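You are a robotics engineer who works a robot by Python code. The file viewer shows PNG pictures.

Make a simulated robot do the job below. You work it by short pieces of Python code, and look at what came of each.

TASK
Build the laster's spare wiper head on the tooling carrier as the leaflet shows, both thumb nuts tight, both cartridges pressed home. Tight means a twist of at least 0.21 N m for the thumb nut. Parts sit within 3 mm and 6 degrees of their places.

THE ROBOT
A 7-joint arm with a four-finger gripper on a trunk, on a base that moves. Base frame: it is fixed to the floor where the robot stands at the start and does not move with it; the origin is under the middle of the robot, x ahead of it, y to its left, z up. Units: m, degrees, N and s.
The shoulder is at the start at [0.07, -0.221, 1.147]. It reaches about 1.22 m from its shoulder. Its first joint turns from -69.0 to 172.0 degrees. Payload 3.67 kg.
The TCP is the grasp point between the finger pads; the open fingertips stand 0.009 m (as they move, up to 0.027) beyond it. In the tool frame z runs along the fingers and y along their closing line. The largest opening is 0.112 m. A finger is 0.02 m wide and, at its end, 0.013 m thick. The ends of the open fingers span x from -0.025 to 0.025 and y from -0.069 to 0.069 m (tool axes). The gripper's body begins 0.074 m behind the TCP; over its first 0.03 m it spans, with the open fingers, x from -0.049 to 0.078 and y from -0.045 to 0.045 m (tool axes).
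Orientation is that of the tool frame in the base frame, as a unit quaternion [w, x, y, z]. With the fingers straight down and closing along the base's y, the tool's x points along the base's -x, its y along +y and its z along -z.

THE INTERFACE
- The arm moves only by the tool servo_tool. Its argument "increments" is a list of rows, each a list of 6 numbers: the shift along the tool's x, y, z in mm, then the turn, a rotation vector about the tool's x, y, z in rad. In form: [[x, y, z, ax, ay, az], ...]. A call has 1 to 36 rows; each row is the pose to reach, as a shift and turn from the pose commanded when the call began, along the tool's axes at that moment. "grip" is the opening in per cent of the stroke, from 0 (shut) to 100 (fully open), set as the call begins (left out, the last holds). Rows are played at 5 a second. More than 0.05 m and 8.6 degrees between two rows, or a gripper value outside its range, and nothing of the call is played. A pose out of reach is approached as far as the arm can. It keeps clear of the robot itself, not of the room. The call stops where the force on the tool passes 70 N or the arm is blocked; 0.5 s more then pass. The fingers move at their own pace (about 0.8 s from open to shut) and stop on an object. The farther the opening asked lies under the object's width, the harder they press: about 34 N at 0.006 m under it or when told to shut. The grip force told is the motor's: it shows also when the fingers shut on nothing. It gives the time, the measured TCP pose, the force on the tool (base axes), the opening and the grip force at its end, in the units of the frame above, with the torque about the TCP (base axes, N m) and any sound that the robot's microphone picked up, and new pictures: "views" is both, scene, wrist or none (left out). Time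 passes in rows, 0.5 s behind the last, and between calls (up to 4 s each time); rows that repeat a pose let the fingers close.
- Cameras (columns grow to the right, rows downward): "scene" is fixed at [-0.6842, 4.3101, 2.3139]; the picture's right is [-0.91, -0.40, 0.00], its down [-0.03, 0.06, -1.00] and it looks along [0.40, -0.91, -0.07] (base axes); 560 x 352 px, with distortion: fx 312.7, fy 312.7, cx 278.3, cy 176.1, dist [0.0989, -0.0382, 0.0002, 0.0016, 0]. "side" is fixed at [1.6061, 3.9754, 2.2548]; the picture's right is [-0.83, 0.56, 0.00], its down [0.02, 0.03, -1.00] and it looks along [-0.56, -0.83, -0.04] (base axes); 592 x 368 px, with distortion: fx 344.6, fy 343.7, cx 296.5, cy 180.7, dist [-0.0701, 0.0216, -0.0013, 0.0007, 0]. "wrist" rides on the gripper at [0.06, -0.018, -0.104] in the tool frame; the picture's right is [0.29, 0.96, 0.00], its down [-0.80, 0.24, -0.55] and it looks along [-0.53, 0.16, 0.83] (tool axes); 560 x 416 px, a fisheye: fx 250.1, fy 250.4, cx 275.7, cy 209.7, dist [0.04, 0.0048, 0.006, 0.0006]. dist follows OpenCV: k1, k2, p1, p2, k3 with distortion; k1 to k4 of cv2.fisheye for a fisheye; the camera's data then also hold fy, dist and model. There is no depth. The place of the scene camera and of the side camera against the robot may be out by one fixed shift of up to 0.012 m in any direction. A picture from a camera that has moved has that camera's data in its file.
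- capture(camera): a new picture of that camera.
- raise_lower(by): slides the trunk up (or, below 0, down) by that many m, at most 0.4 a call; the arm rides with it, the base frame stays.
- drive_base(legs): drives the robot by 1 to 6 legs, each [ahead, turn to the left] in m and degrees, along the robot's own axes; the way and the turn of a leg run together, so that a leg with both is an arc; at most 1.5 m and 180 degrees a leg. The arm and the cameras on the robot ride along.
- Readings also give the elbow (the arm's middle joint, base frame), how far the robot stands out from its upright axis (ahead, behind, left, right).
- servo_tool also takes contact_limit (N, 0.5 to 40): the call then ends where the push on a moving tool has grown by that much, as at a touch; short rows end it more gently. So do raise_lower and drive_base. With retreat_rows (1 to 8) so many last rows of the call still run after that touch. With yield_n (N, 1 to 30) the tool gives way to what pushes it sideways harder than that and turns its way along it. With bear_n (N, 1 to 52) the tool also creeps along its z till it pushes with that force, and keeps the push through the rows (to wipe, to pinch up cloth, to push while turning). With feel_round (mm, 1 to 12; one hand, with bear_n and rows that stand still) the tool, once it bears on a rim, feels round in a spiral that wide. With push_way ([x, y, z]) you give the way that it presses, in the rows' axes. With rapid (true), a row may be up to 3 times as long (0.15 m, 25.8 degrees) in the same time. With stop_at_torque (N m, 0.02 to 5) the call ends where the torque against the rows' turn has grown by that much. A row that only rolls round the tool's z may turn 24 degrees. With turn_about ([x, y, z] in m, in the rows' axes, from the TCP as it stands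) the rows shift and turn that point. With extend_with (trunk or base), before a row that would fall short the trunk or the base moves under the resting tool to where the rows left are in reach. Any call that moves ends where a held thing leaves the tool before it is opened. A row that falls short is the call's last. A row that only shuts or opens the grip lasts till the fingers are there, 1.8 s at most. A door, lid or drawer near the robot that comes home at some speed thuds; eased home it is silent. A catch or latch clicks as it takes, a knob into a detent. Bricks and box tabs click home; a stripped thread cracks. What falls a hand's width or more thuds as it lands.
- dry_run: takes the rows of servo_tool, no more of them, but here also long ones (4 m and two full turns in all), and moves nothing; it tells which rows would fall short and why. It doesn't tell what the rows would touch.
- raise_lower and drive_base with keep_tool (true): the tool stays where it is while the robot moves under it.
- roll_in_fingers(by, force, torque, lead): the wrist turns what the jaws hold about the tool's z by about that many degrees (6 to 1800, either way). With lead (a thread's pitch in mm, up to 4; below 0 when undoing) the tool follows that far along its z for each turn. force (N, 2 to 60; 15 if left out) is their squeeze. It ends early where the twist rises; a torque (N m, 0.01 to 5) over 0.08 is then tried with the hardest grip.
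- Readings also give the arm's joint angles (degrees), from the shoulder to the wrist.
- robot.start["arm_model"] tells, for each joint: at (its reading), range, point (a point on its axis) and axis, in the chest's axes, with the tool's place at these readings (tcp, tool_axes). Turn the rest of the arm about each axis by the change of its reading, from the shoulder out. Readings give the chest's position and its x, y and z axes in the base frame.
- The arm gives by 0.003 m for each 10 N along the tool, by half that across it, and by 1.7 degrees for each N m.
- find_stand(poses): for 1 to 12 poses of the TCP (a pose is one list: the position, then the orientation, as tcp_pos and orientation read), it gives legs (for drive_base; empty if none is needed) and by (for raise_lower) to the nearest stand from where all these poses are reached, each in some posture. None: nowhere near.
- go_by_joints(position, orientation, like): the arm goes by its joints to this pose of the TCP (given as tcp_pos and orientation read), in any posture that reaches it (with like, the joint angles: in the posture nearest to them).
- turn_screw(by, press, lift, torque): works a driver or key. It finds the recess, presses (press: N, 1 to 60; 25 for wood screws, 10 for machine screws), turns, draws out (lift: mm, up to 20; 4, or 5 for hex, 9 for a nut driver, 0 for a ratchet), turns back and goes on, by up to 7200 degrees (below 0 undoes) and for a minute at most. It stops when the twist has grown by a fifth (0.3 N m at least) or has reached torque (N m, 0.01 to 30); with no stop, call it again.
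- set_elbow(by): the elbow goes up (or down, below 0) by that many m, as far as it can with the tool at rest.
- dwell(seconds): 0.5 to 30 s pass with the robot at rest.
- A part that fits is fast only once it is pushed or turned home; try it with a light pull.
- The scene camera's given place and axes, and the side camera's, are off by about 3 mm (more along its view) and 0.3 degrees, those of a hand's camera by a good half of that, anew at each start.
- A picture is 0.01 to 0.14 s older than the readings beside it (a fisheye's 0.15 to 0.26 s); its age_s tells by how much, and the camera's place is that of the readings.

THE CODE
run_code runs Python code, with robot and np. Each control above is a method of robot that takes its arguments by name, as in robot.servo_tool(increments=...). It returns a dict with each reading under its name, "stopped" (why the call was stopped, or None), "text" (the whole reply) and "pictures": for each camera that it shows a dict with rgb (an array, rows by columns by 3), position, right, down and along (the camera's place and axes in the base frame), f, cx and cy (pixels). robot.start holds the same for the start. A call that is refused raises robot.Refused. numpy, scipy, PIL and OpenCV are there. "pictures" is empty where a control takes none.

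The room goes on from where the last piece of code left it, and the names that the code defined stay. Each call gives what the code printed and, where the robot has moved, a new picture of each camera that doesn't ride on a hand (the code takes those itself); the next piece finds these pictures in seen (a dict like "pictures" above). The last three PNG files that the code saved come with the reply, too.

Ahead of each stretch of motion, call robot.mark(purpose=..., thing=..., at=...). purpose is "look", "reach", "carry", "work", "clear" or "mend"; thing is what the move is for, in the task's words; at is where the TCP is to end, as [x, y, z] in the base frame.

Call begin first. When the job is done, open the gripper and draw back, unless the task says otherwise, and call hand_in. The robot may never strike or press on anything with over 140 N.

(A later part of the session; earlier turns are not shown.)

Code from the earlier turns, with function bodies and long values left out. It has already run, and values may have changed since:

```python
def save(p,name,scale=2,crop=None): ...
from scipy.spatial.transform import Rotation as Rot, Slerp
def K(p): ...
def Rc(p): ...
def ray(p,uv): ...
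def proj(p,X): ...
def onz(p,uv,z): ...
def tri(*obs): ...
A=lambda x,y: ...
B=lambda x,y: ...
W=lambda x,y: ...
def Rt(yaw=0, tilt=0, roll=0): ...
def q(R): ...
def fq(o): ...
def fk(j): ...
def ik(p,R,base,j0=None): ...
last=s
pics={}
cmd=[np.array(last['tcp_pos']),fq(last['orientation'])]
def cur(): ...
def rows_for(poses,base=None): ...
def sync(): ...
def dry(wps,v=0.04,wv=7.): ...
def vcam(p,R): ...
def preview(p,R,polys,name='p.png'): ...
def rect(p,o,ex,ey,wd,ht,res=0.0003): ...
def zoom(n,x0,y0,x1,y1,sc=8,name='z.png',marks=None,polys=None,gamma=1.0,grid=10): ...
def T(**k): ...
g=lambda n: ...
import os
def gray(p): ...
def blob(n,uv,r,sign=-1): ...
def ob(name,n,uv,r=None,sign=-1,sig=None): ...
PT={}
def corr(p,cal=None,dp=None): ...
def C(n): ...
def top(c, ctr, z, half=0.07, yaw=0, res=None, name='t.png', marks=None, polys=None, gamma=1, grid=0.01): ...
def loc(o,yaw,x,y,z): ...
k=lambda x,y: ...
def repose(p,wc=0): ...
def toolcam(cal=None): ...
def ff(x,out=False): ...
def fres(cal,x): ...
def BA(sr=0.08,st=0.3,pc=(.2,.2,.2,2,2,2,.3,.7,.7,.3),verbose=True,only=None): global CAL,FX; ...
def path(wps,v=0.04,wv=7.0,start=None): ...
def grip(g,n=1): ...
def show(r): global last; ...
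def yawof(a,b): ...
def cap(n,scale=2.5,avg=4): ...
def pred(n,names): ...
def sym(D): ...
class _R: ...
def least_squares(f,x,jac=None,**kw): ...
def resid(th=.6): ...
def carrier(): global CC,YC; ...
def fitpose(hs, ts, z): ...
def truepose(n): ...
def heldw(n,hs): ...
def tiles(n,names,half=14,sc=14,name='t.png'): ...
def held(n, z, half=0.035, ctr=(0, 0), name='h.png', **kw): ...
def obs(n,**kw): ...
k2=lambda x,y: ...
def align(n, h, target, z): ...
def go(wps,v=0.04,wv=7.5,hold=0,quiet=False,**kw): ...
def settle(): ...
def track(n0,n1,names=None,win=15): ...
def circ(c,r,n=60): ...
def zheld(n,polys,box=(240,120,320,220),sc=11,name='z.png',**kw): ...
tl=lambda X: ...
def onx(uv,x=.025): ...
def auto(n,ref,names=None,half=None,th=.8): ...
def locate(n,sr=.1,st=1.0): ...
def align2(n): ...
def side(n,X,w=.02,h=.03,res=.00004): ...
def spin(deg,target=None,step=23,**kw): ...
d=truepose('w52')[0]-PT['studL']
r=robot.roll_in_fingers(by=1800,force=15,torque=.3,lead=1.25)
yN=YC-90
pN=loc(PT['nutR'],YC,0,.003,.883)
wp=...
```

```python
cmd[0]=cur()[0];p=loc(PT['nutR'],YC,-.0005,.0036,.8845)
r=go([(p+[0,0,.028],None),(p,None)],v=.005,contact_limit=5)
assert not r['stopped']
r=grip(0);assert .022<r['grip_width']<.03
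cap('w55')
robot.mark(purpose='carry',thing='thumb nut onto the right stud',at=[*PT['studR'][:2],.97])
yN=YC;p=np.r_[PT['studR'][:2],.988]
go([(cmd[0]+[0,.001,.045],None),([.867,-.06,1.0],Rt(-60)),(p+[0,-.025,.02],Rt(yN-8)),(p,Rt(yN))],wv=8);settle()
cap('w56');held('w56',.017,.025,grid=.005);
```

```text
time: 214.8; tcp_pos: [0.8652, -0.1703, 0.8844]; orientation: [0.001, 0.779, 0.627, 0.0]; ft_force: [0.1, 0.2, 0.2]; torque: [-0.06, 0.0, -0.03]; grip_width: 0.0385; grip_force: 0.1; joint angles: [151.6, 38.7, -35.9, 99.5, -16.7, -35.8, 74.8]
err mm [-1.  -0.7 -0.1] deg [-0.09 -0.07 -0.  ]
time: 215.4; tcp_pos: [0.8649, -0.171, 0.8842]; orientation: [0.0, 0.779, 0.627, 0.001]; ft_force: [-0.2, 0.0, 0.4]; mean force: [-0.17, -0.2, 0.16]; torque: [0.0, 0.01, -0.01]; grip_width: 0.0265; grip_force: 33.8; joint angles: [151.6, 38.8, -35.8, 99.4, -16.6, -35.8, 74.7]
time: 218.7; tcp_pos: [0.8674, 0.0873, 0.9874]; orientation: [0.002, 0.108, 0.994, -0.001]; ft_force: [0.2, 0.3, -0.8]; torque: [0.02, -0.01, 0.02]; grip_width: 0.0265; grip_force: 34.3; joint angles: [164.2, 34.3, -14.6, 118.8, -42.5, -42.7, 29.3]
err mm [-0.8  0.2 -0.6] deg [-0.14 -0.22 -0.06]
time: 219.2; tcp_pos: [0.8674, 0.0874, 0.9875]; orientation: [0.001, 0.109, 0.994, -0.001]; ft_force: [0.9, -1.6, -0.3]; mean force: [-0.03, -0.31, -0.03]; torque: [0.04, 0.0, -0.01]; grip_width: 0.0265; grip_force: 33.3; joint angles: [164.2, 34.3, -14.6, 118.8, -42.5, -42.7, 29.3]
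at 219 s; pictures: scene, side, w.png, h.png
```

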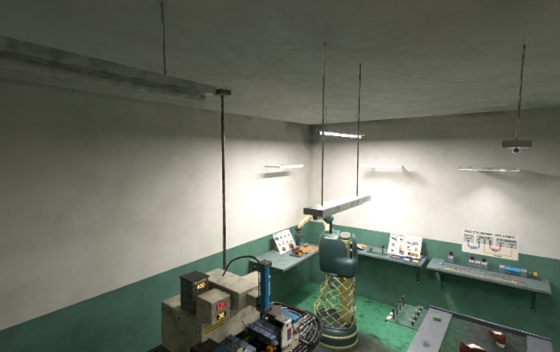

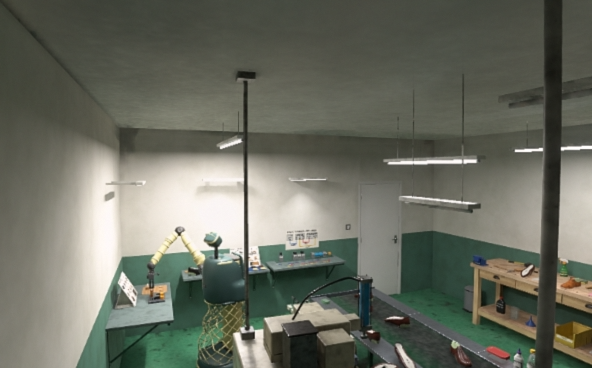

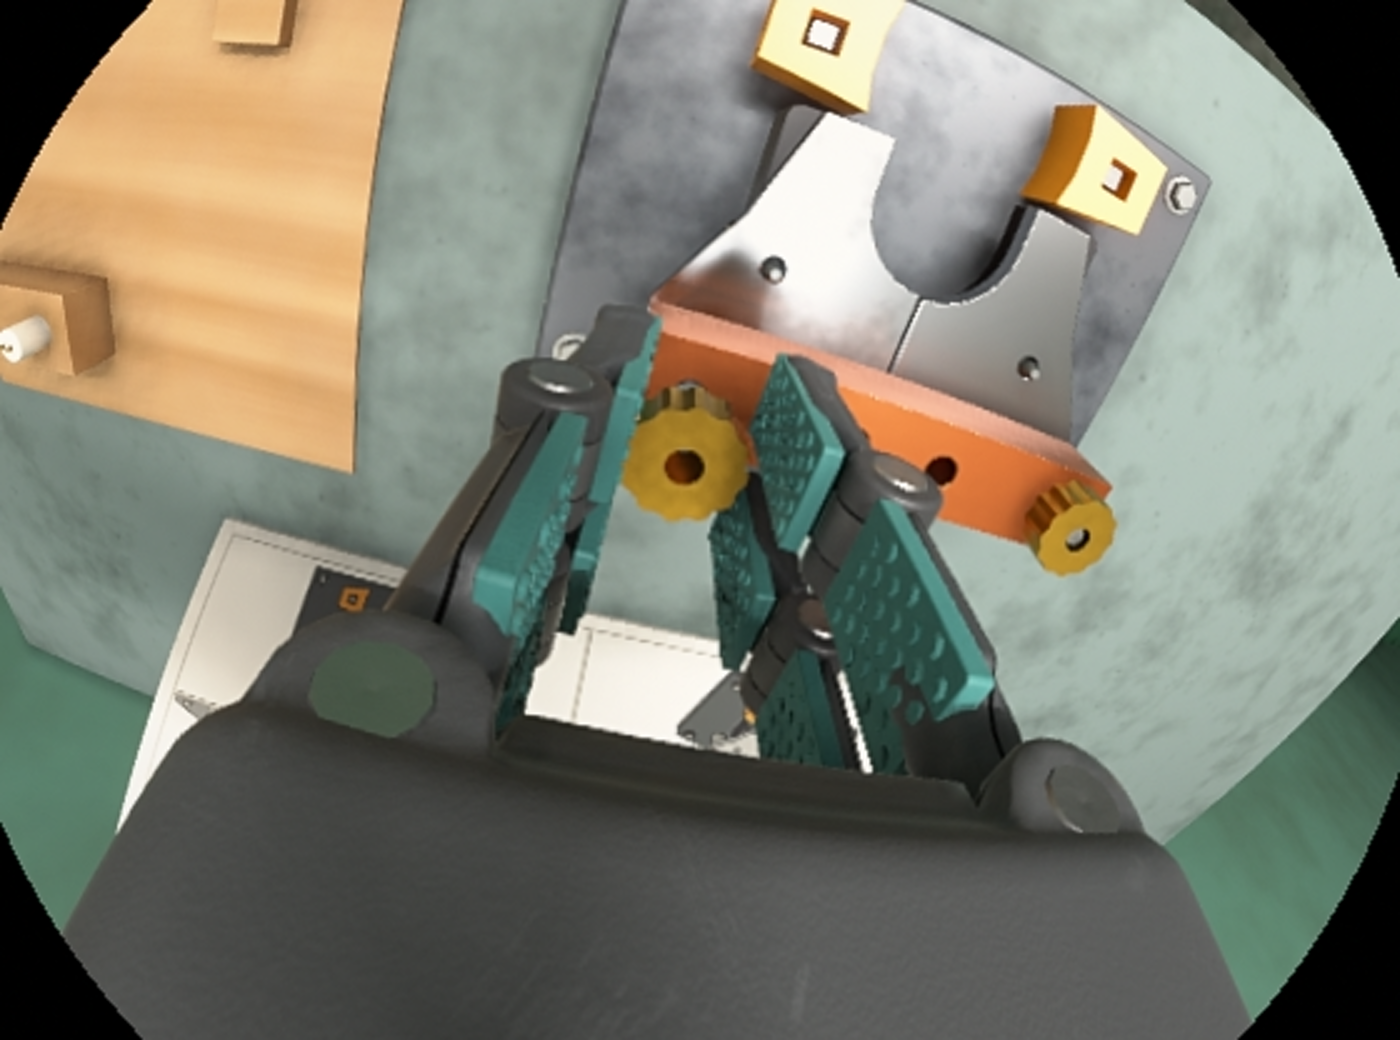

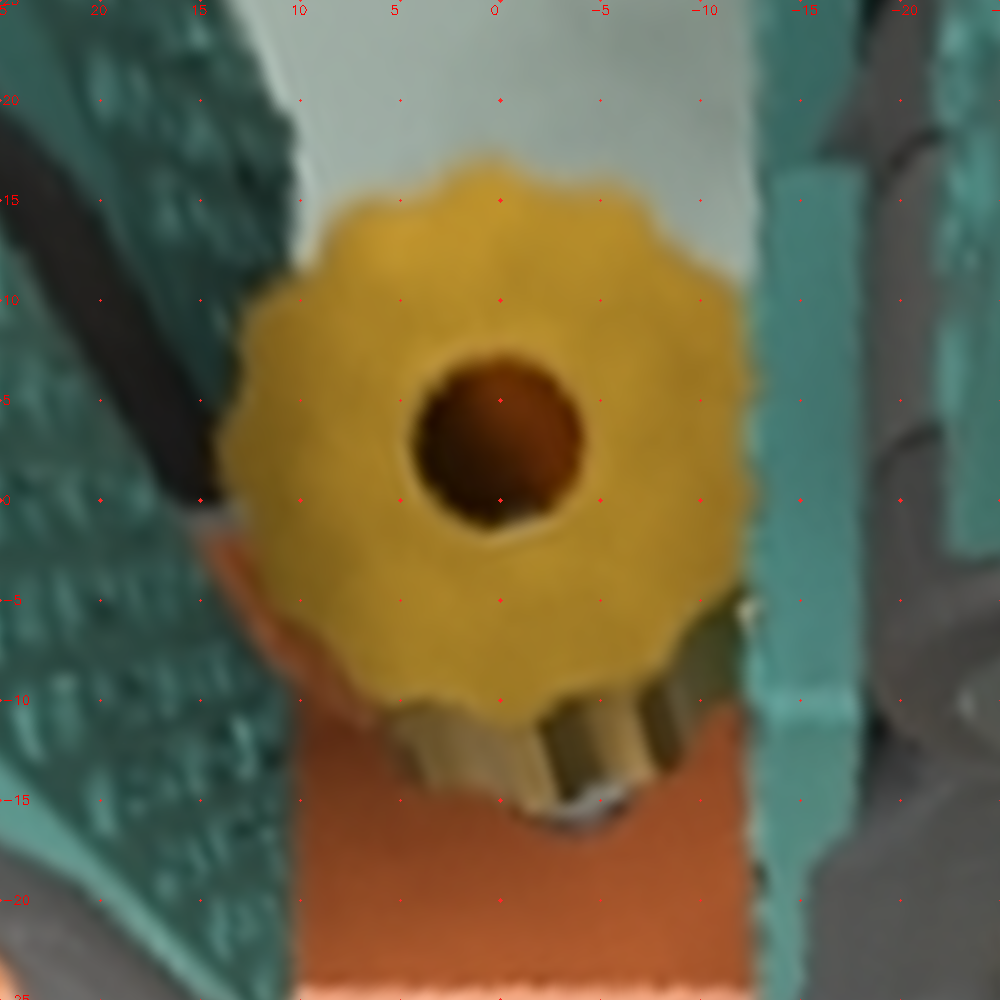

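```python
ob('postR','w56',k(824,33.5));auto('w56','w26',['washFL'],th=.6);auto('w56','w48',['boreL'],half=.008,th=.6)
ob('trayRL','w56',k(353,471));ob('trayRL','w20',k(446,529));ob('trayRL','w54',k(1023,46))
locate('w56');tiles('w56',['postR','washFL','boreL','pinR','pinL','studL'])
zoom(C('w56'),400,180,460,240,14,'z.png',polys=[circ([*PT['studL'][:2],.950],.014),circ([*PT['studL'][:2],.950],.0043),circ([*PT['studL'][:2],.938],.014)]);
```

```text
washFL 0.72 [0.6 0.1] | 
boreL 0.82 [0.1 0.2] | 
w56 ['postR', 'washFL', 'boreL'] [ 0.02  0.01  0.06 -0.08 -0.45  0.23] res px 0.2
at 219 s; pictures: t.png, z.png
```

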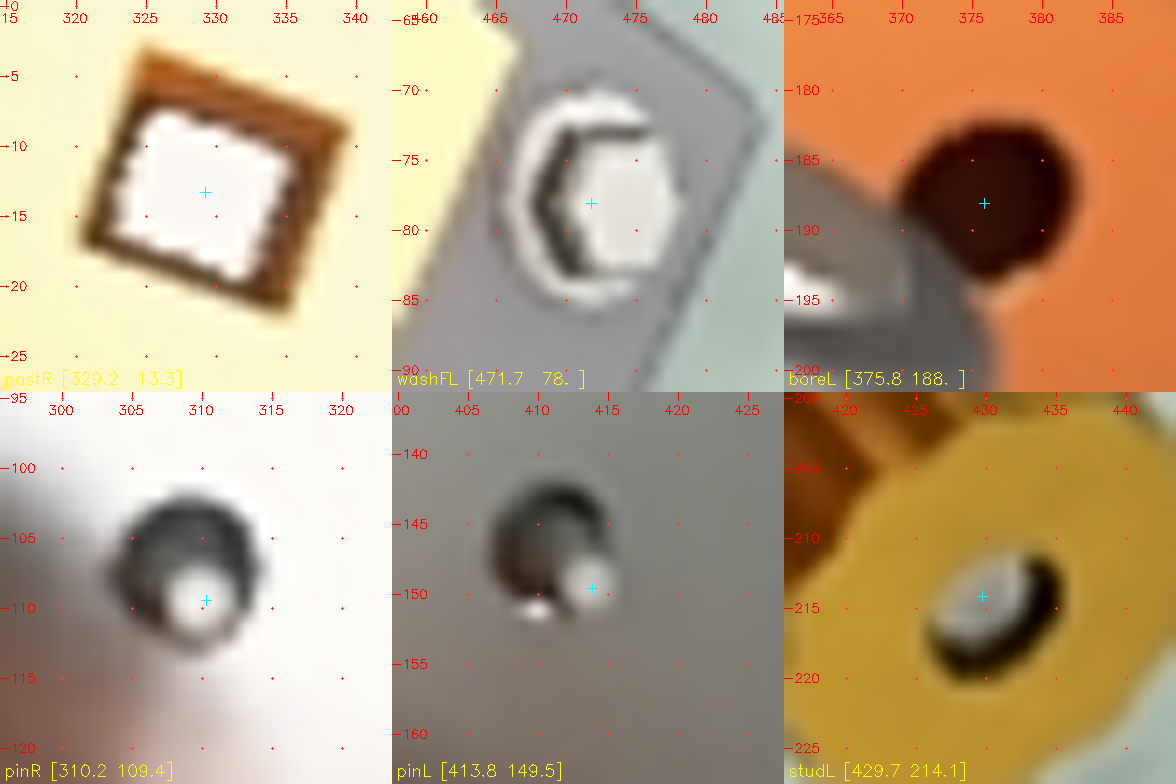

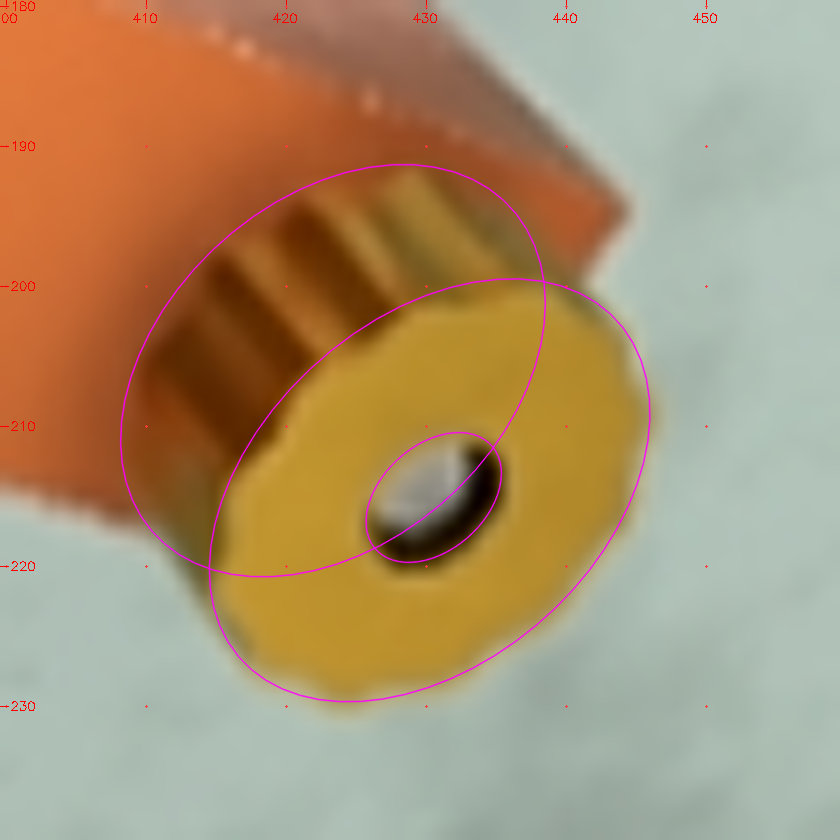

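```python
obs('w56',pinR=(309.8,109.3),pinL=(413.5,149.3));locate('w56')
hn=np.array([-.0028,.0001,.033]);p=align('w56',hn,PT['studR'],.9845)
cmd[1]=Rot.from_rotvec([-.08,-.1,0],degrees=True)*cmd[1]
r=go([(p,Rt(yN)),([p[0],p[1],.967],None)],v=.002,contact_limit=4)
cap('w57',2);auto('w57','w56',['washFL','postR','pinR','pinL']);auto('w57','w56',['boreL'],half=.005);locate('w57');p=align('w57',hn,PT['studR'],.97)
held('w57',.017,.025,grid=.005);
```

```text
w56 ['postR', 'washFL', 'boreL', 'pinR', 'pinL'] [ 0.02  0.01  0.08 -0.05 -0.31  0.25] res px 0.26
offset mm [ 1.9  -0.41  6.08] true-cmd [-0.91  0.16 -0.26] rot [-0.11 -0.09 -0.1 ]
time: 221.6; tcp_pos: [0.8664, 0.0865, 0.9745]; orientation: [-0.001, 0.109, 0.994, 0.0]; ft_force: [2.0, 2.5, 0.0]; torque: [0.09, -0.08, 0.0]; grip_width: 0.0265; grip_force: 33.9; joint angles: [163.1, 34.5, -14.8, 118.9, -42.7, -41.6, 29.2]; stopped in row 9: the force on the tool changed by as much as was asked; the commanded pose now lies on the row's line, as far along as the tool got
postR 0.98 [ 0.6 -0.5] | washFL 0.96 [ 0.7 -1.2] | pinR 0.9 [-0.1 -0.5] | pinL 0.91 [ 0.2 -1.3] | 
boreL 0.9 [-0.2 -0.7] | 
w57 ['postR', 'washFL', 'pinR', 'pinL', 'boreL'] [ 0.05  0.04  0.1  -0.11  0.14  0.95] res px 0.5
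offset mm [ 0.65 -0.7  -6.26] true-cmd [ 0.79 -0.8   0.91] rot [ 0.06  0.15 -0.08]
at 222 s; pictures: scene, side, w.png, h.png
```

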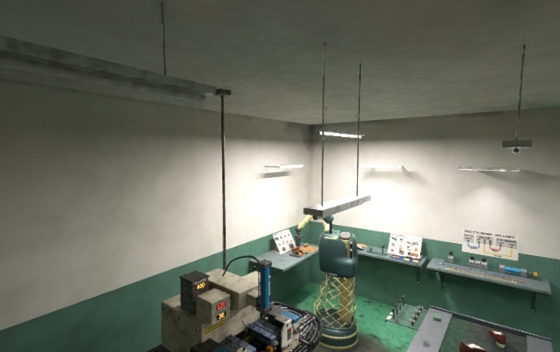

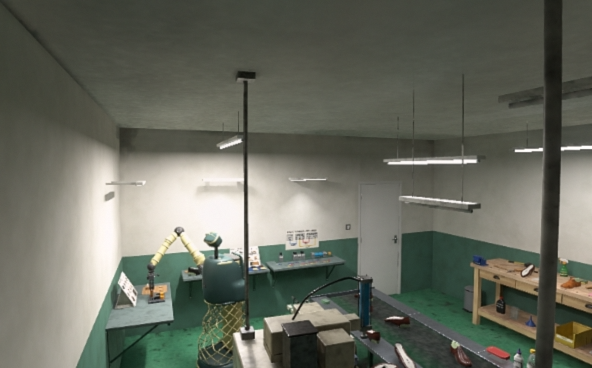

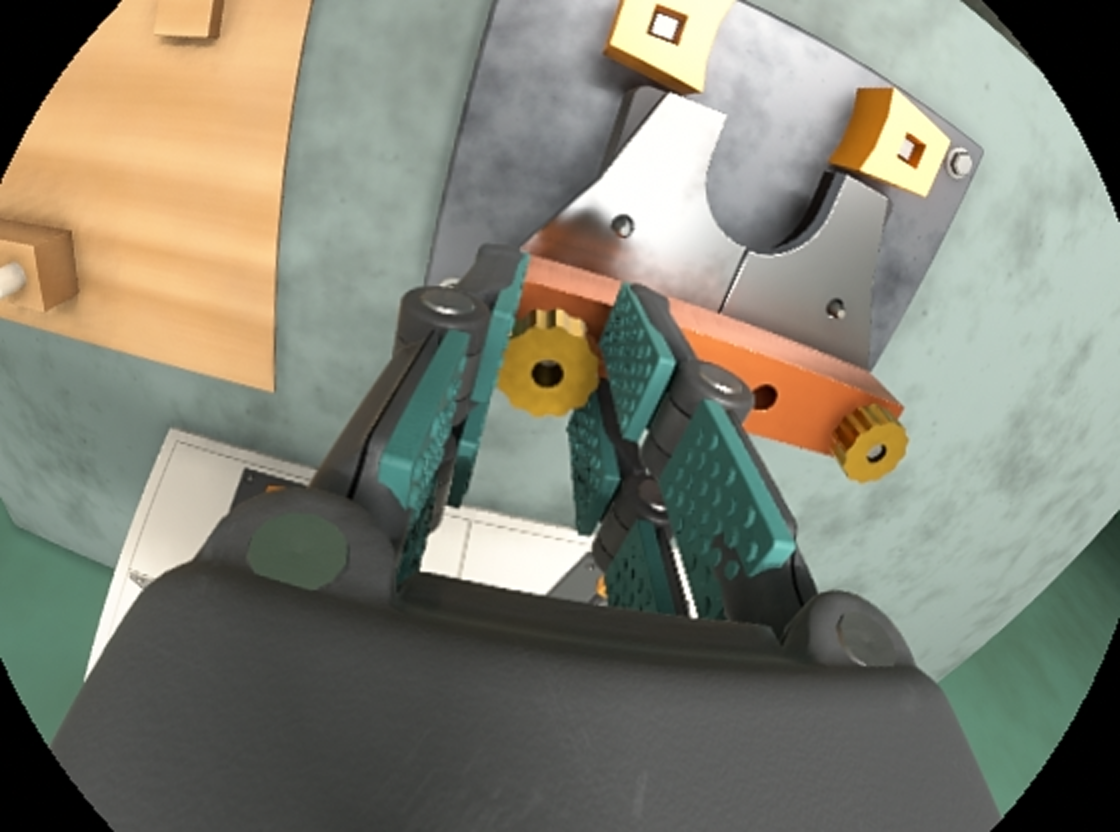

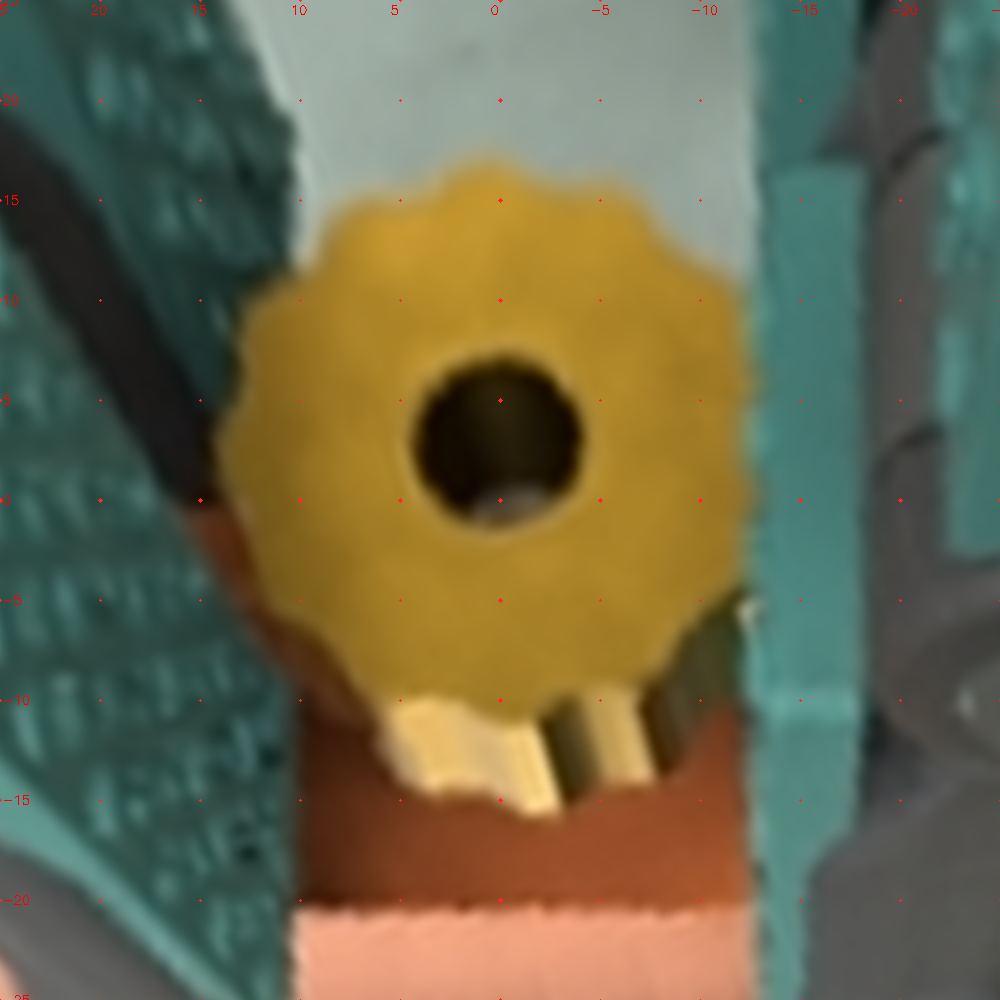

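```python
p=cmd[0]+[.0003,.0005,-.0007]
r=go([(p,None),([p[0],p[1],.9675],None)],v=.002,contact_limit=5)
cap('w58',2);held('w58',.017,.025,grid=.005);os.remove('w.png')
```

```text
time: 223.0; tcp_pos: [0.8669, 0.0861, 0.9711]; orientation: [-0.001, 0.11, 0.994, 0.0]; ft_force: [0.0, -1.2, -1.8]; torque: [0.05, -0.06, 0.02]; grip_width: 0.0265; grip_force: 34.0; joint angles: [162.4, 34.4, -14.7, 118.9, -42.7, -41.0, 29.4]; stopped in row 5: the force on the tool changed by as much as was asked; the commanded pose now lies on the row's line, as far along as the tool got
at 223 s; pictures: scene, side, h.png
```

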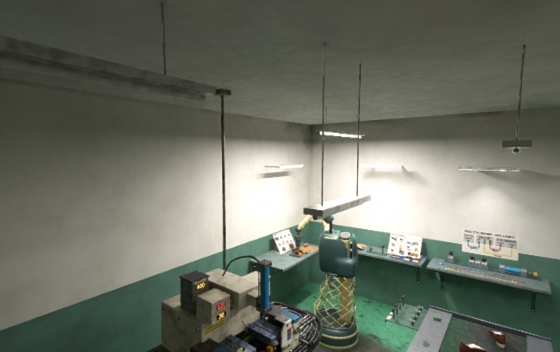

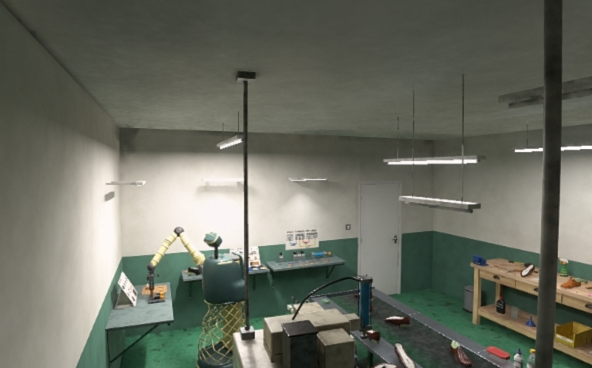

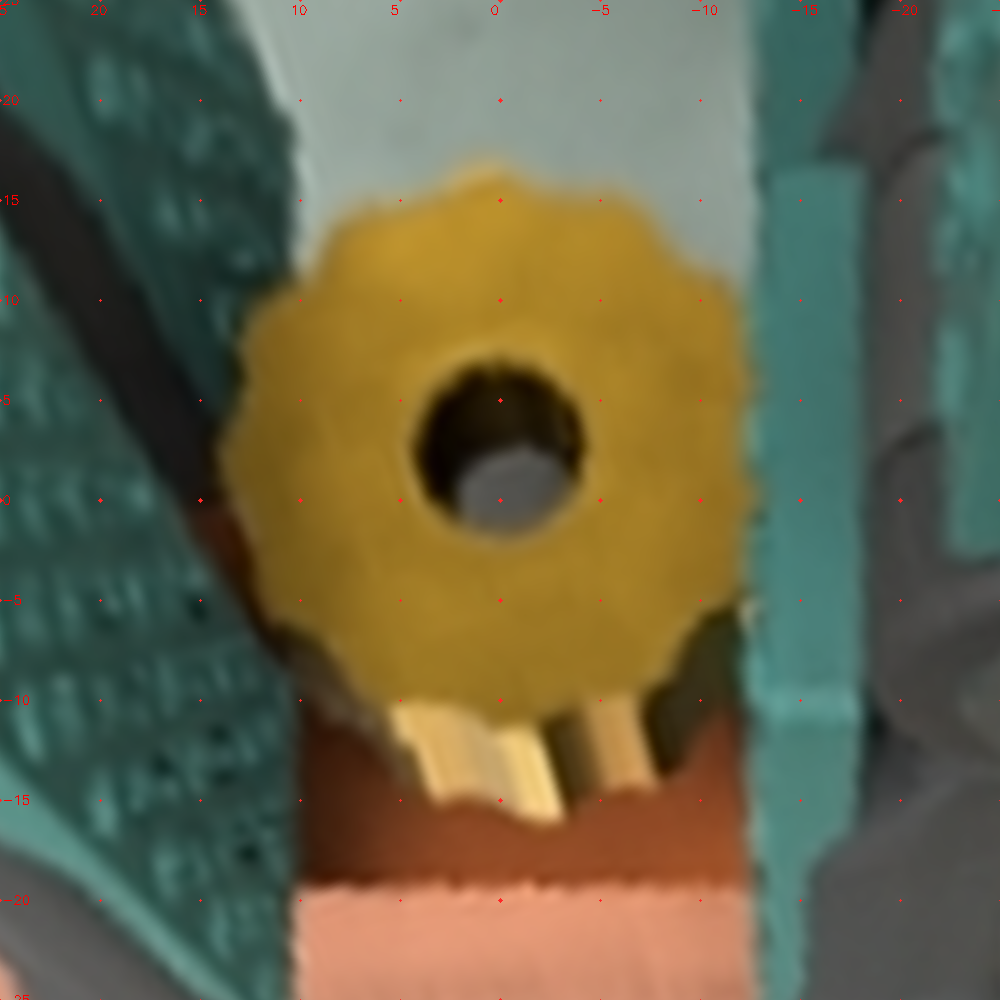

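```python
robot.mark(purpose='work',thing='right thumb nut: screw down tight',at=[*PT['studR'][:2],.968])
n=6;rows=[[0,0,min(.4,.2*(i+1))+1.25*(20*(i+1))/360,0,0,float(np.radians(20*(i+1)))] for i in range(n)]
r=robot.servo_tool(increments=rows,turn_about=[-.0021,0,0],stop_at_torque=.12);show(r);assert not r['stopped']
ax=cmd[0]+cmd[1].apply([-.0021,0,0]);cmd[1]=cmd[1]*Rot.from_euler('z',120,degrees=True);cmd[0]=ax-cmd[1].apply([-.0021,0,0])-[0,0,.0008];print(ax)
grip(33)
spin(-120,ax+[.0003,0,.001])
cap('w59',2);held('w59',.0182,.025,grid=.005);os.remove('w.png')
```

```text
time: 224.6; tcp_pos: [0.8693, 0.0878, 0.9714]; orientation: [-0.001, 0.914, 0.405, 0.002]; ft_force: [2.3, -1.4, -1.7]; torque: [-0.01, -0.05, 0.03]; grip_width: 0.026; grip_force: 33.5; joint angles: [152.7, 11.5, -27.7, 118.7, 6.5, -32.1, 106.0]
[0.8686 0.0869 0.9711]
time: 225.2; tcp_pos: [0.8696, 0.0883, 0.9699]; orientation: [-0.001, 0.914, 0.405, 0.002]; ft_force: [0.3, 0.4, 0.4]; mean force: [0.76, -0.56, -0.18]; torque: [-0.03, -0.02, -0.02]; grip_width: 0.0371; grip_force: 0.1; joint angles: [152.6, 11.5, -27.6, 118.7, 6.5, -32.2, 106.1]
time: 226.9; tcp_pos: [0.8688, 0.0846, 0.9736]; orientation: [-0.002, 0.106, 0.994, 0.001]; ft_force: [-0.4, 0.0, 0.3]; torque: [0.02, -0.01, 0.03]; grip_width: 0.0371; grip_force: 0.1; joint angles: [162.6, 34.7, -14.5, 118.6, -42.9, -41.6, 29.1]
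at 227 s; pictures: scene, side, h.png
```

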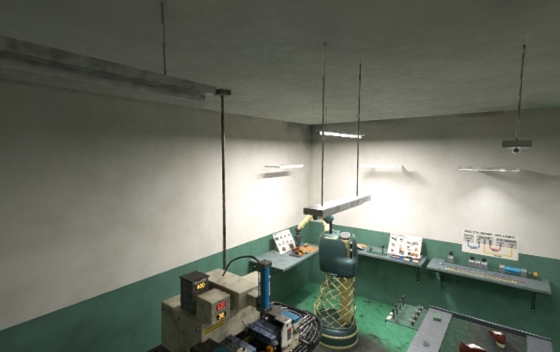

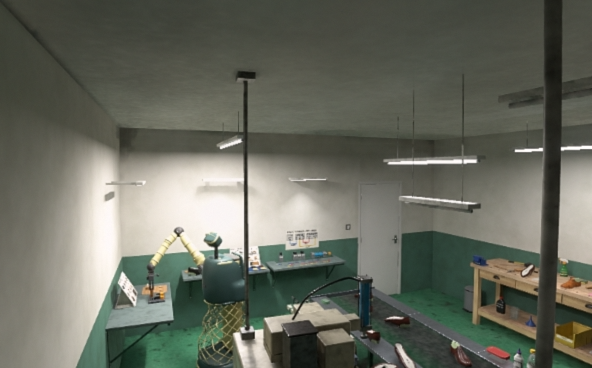

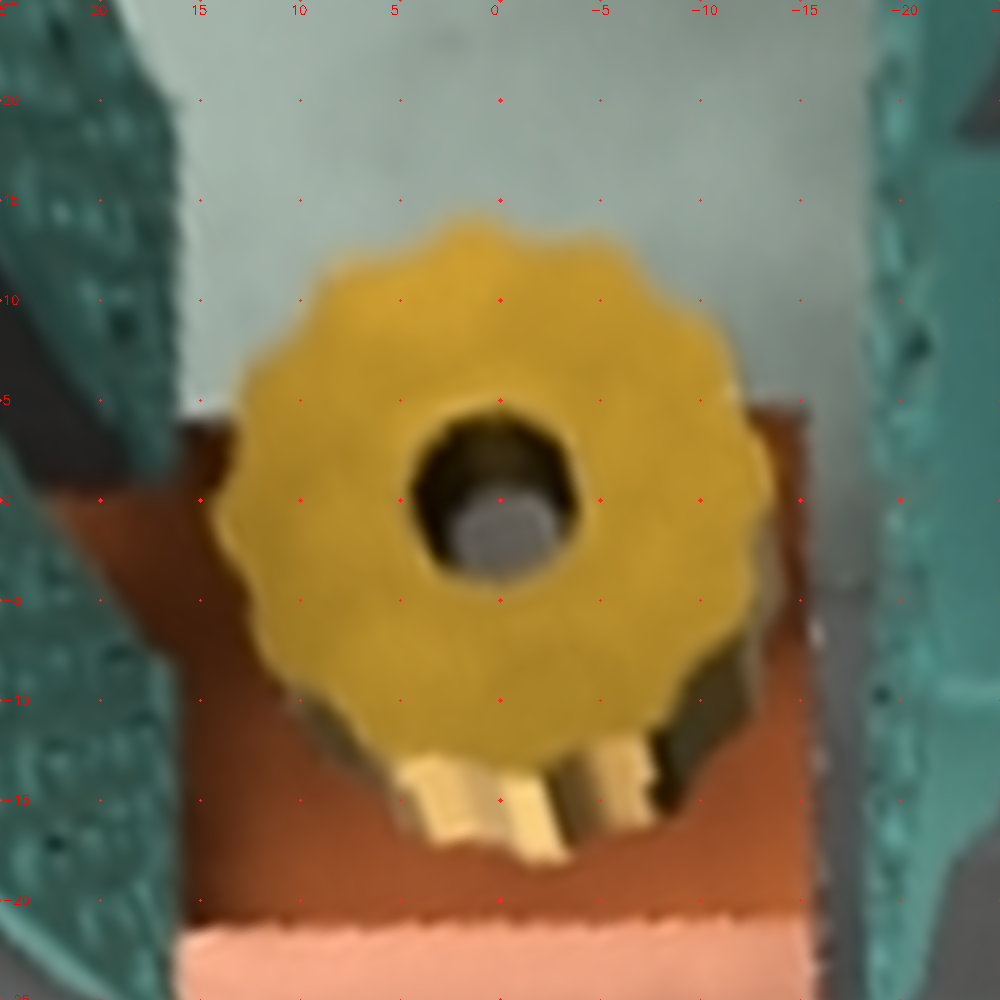

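```python
r=robot.roll_in_fingers(by=1500,force=15,torque=.3,lead=1.25);show(r)
cap('w60',2);held('w60',.0182,.025,grid=.005);
```

```text
time: 273.6; tcp_pos: [0.8691, 0.0859, 0.9689]; orientation: [-0.005, 0.3, 0.954, -0.003]; ft_force: [-0.1, 0.0, -0.7]; mean force: [0.07, -0.55, -0.6]; torque: [0.01, -0.03, 0.02]; grip_width: 0.0384; grip_force: 0.0; joint angles: [154.5, 15.7, -24.8, 118.4, -5.2, -32.6, 19.3]; fingers rolled: 979.0; strokes: 8; stopped: the twist at the wrist rose to the torque asked for
at 274 s; pictures: scene, side, w.png, h.png
```

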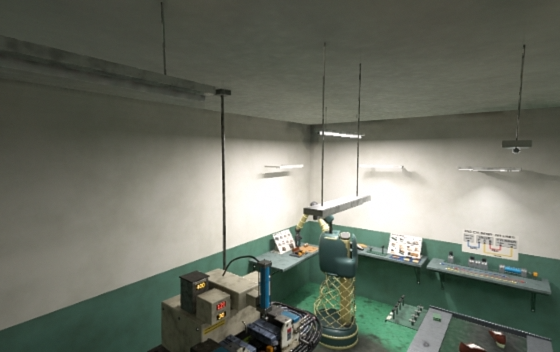

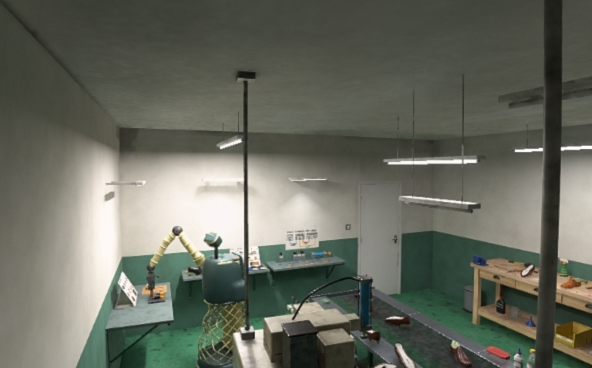

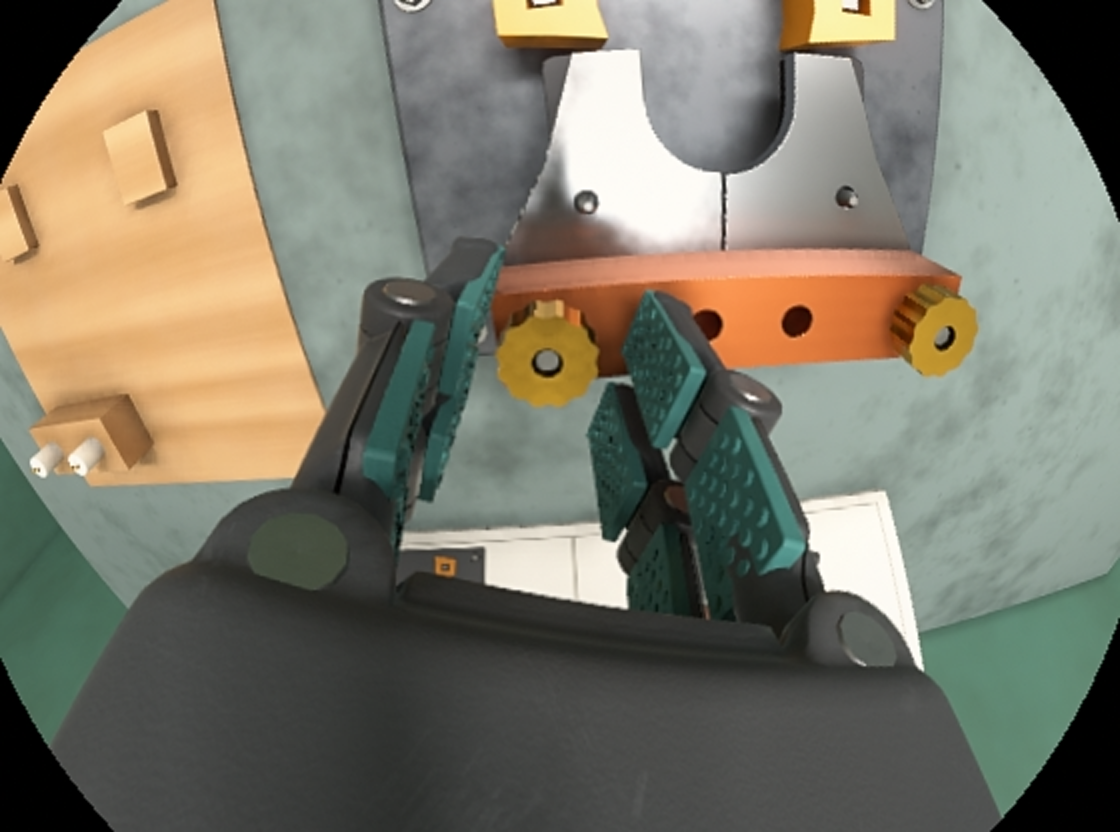

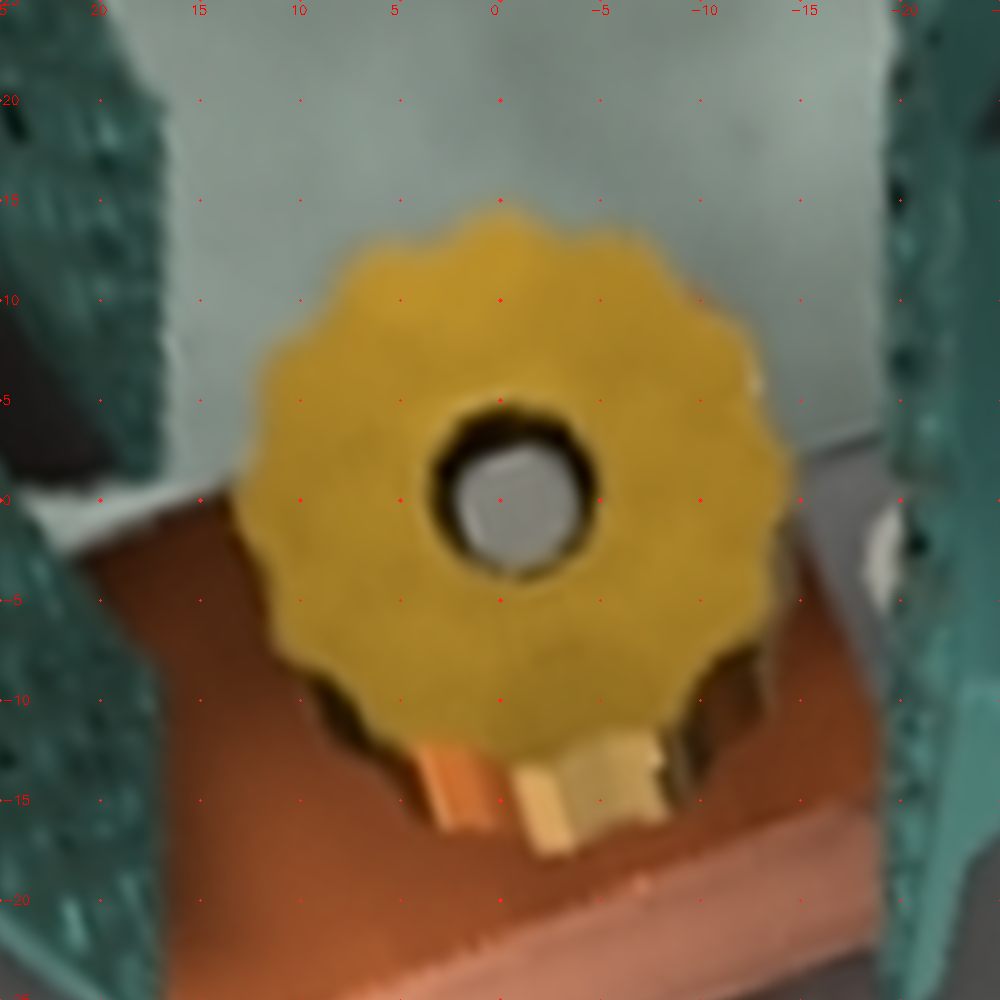

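```python
zoom('w54',220,205,285,300,11,'a.png');zoom('w33',0,45,70,175,8,'b.png');
cA,_=tri((C('w54'),k(638,610)),(C('w33'),k(62,386)),(C('w20'),k(124,522)),(C('w21'),k(122,565)));print(cA,_)
cB,_=tri((C('w54'),k(600,722)),(C('w33'),k(43,195)),(C('w20'),k(74,531)),(C('w21'),k(72,570)));print(cB,_)
save(pics['w55'],'c.png',2)
```

```text
[ 0.8589 -0.2155  0.9001] [[0.8, -0.2], [2.1, 0.2], [-0.3, 0.4], [-0.2, 0.4]]
[ 0.8483 -0.2641  0.8999] [[0.9, 0.8], [2.7, 0.8], [-0.2, 0.1], [-0.2, 0.4]]
at 274 s; pictures: a.png, b.png, c.png
```

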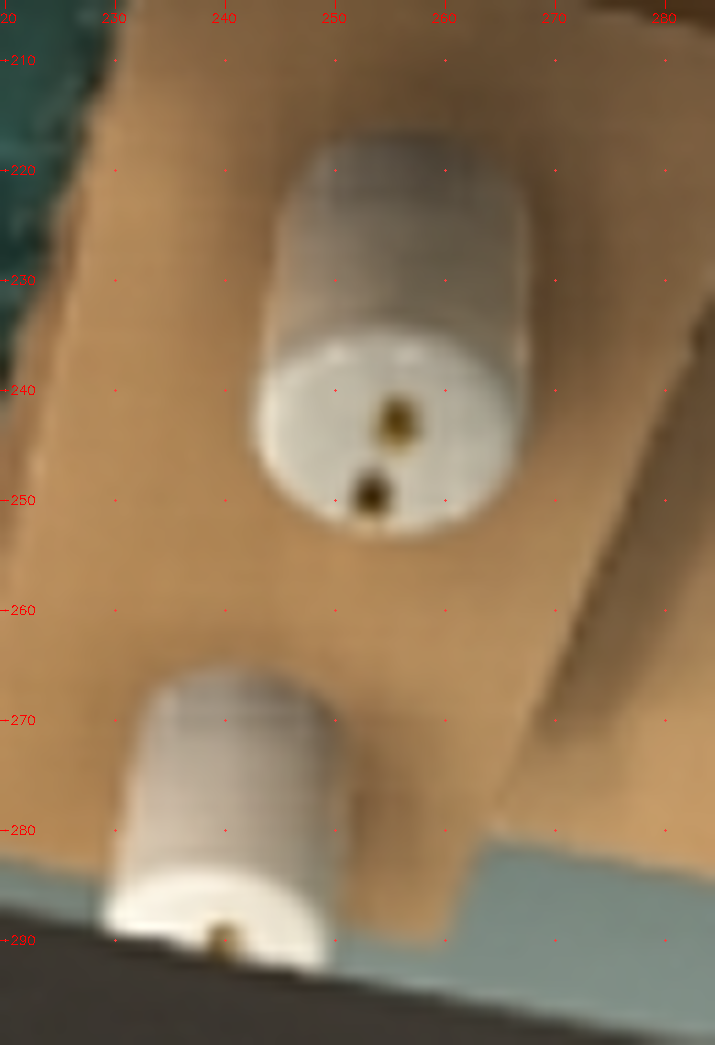

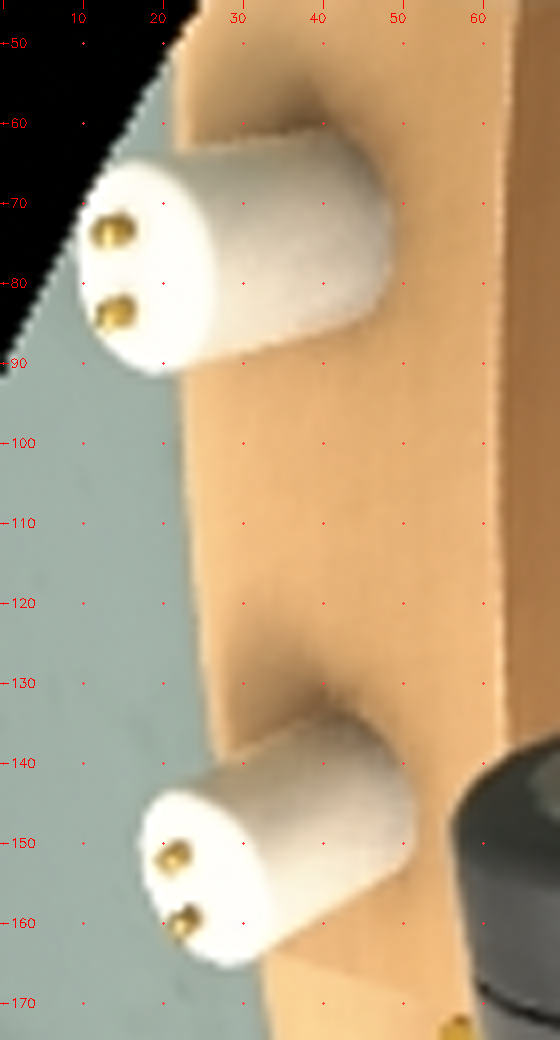

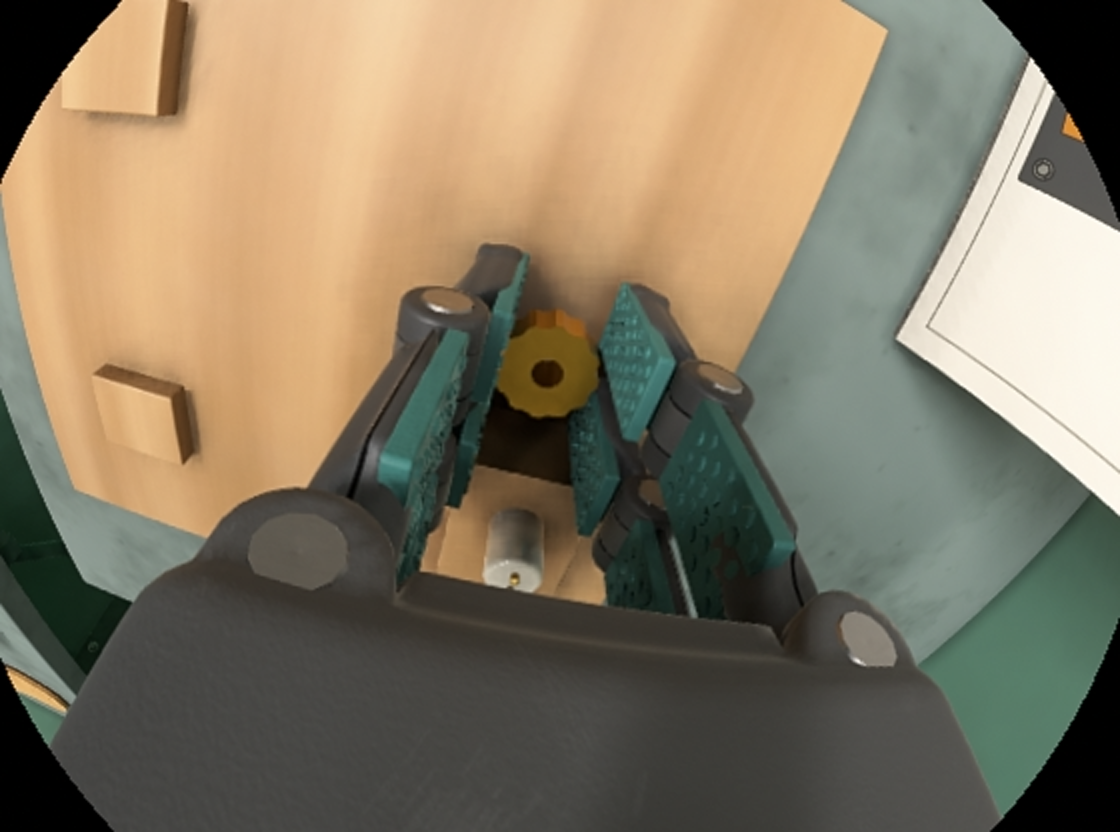

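```python
sync()
robot.mark(purpose='clear',thing='right thumb nut',at=[.868,.087,1.0])
go([([cmd[0][0],cmd[0][1],.997],Rt(-33))])
robot.mark(purpose='reach',thing='first cartridge',at=[cA[0],cA[1],.912])
go([([.866,.03,1.005],Rt(-28)),([cA[0]+.001,cA[1]+.025,.975],Rt(YC)),([cA[0],cA[1],.942],None)],grip=30);show(robot.dwell(seconds=.8))
cap('w61',2.5);top('w61',cA,.900,.025,YC,name='b.png',grid=.005);
```

```text
time: 274.6; tcp_pos: [0.8667, 0.0863, 0.9971]; orientation: [-0.002, 0.284, 0.959, 0.0]; ft_force: [0.1, -0.4, 0.8]; torque: [0.04, 0.05, -0.02]; grip_width: 0.0384; grip_force: 0.1; joint angles: [157.4, 15.2, -25.1, 118.3, -5.8, -35.1, 17.8]
err mm [-2.4  0.4  0.1] deg [0.07 0.22 0.01]
time: 277.1; tcp_pos: [0.8558, -0.2145, 0.9444]; orientation: [0.001, 0.109, 0.994, -0.002]; ft_force: [0.2, 0.3, -0.2]; torque: [-0.01, -0.04, 0.01]; grip_width: 0.033; grip_force: 0.0; joint angles: [159.7, 40.4, -38.6, 96.3, -22.5, -43.4, -13.8]
err mm [-3.1  1.   2.4] deg [-0.24 -0.09 -0.18]
time: 277.9; tcp_pos: [0.8585, -0.215, 0.9425]; orientation: [0.001, 0.109, 0.994, -0.001]; ft_force: [-0.1, -0.3, -0.2]; mean force: [-0.04, 0.06, -0.26]; torque: [0.04, -0.01, -0.03]; grip_width: 0.033; grip_force: 0.0; joint angles: [159.6, 40.6, -38.5, 96.1, -22.5, -43.4, -13.9]
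at 278 s; pictures: scene, side, w.png, b.png
```

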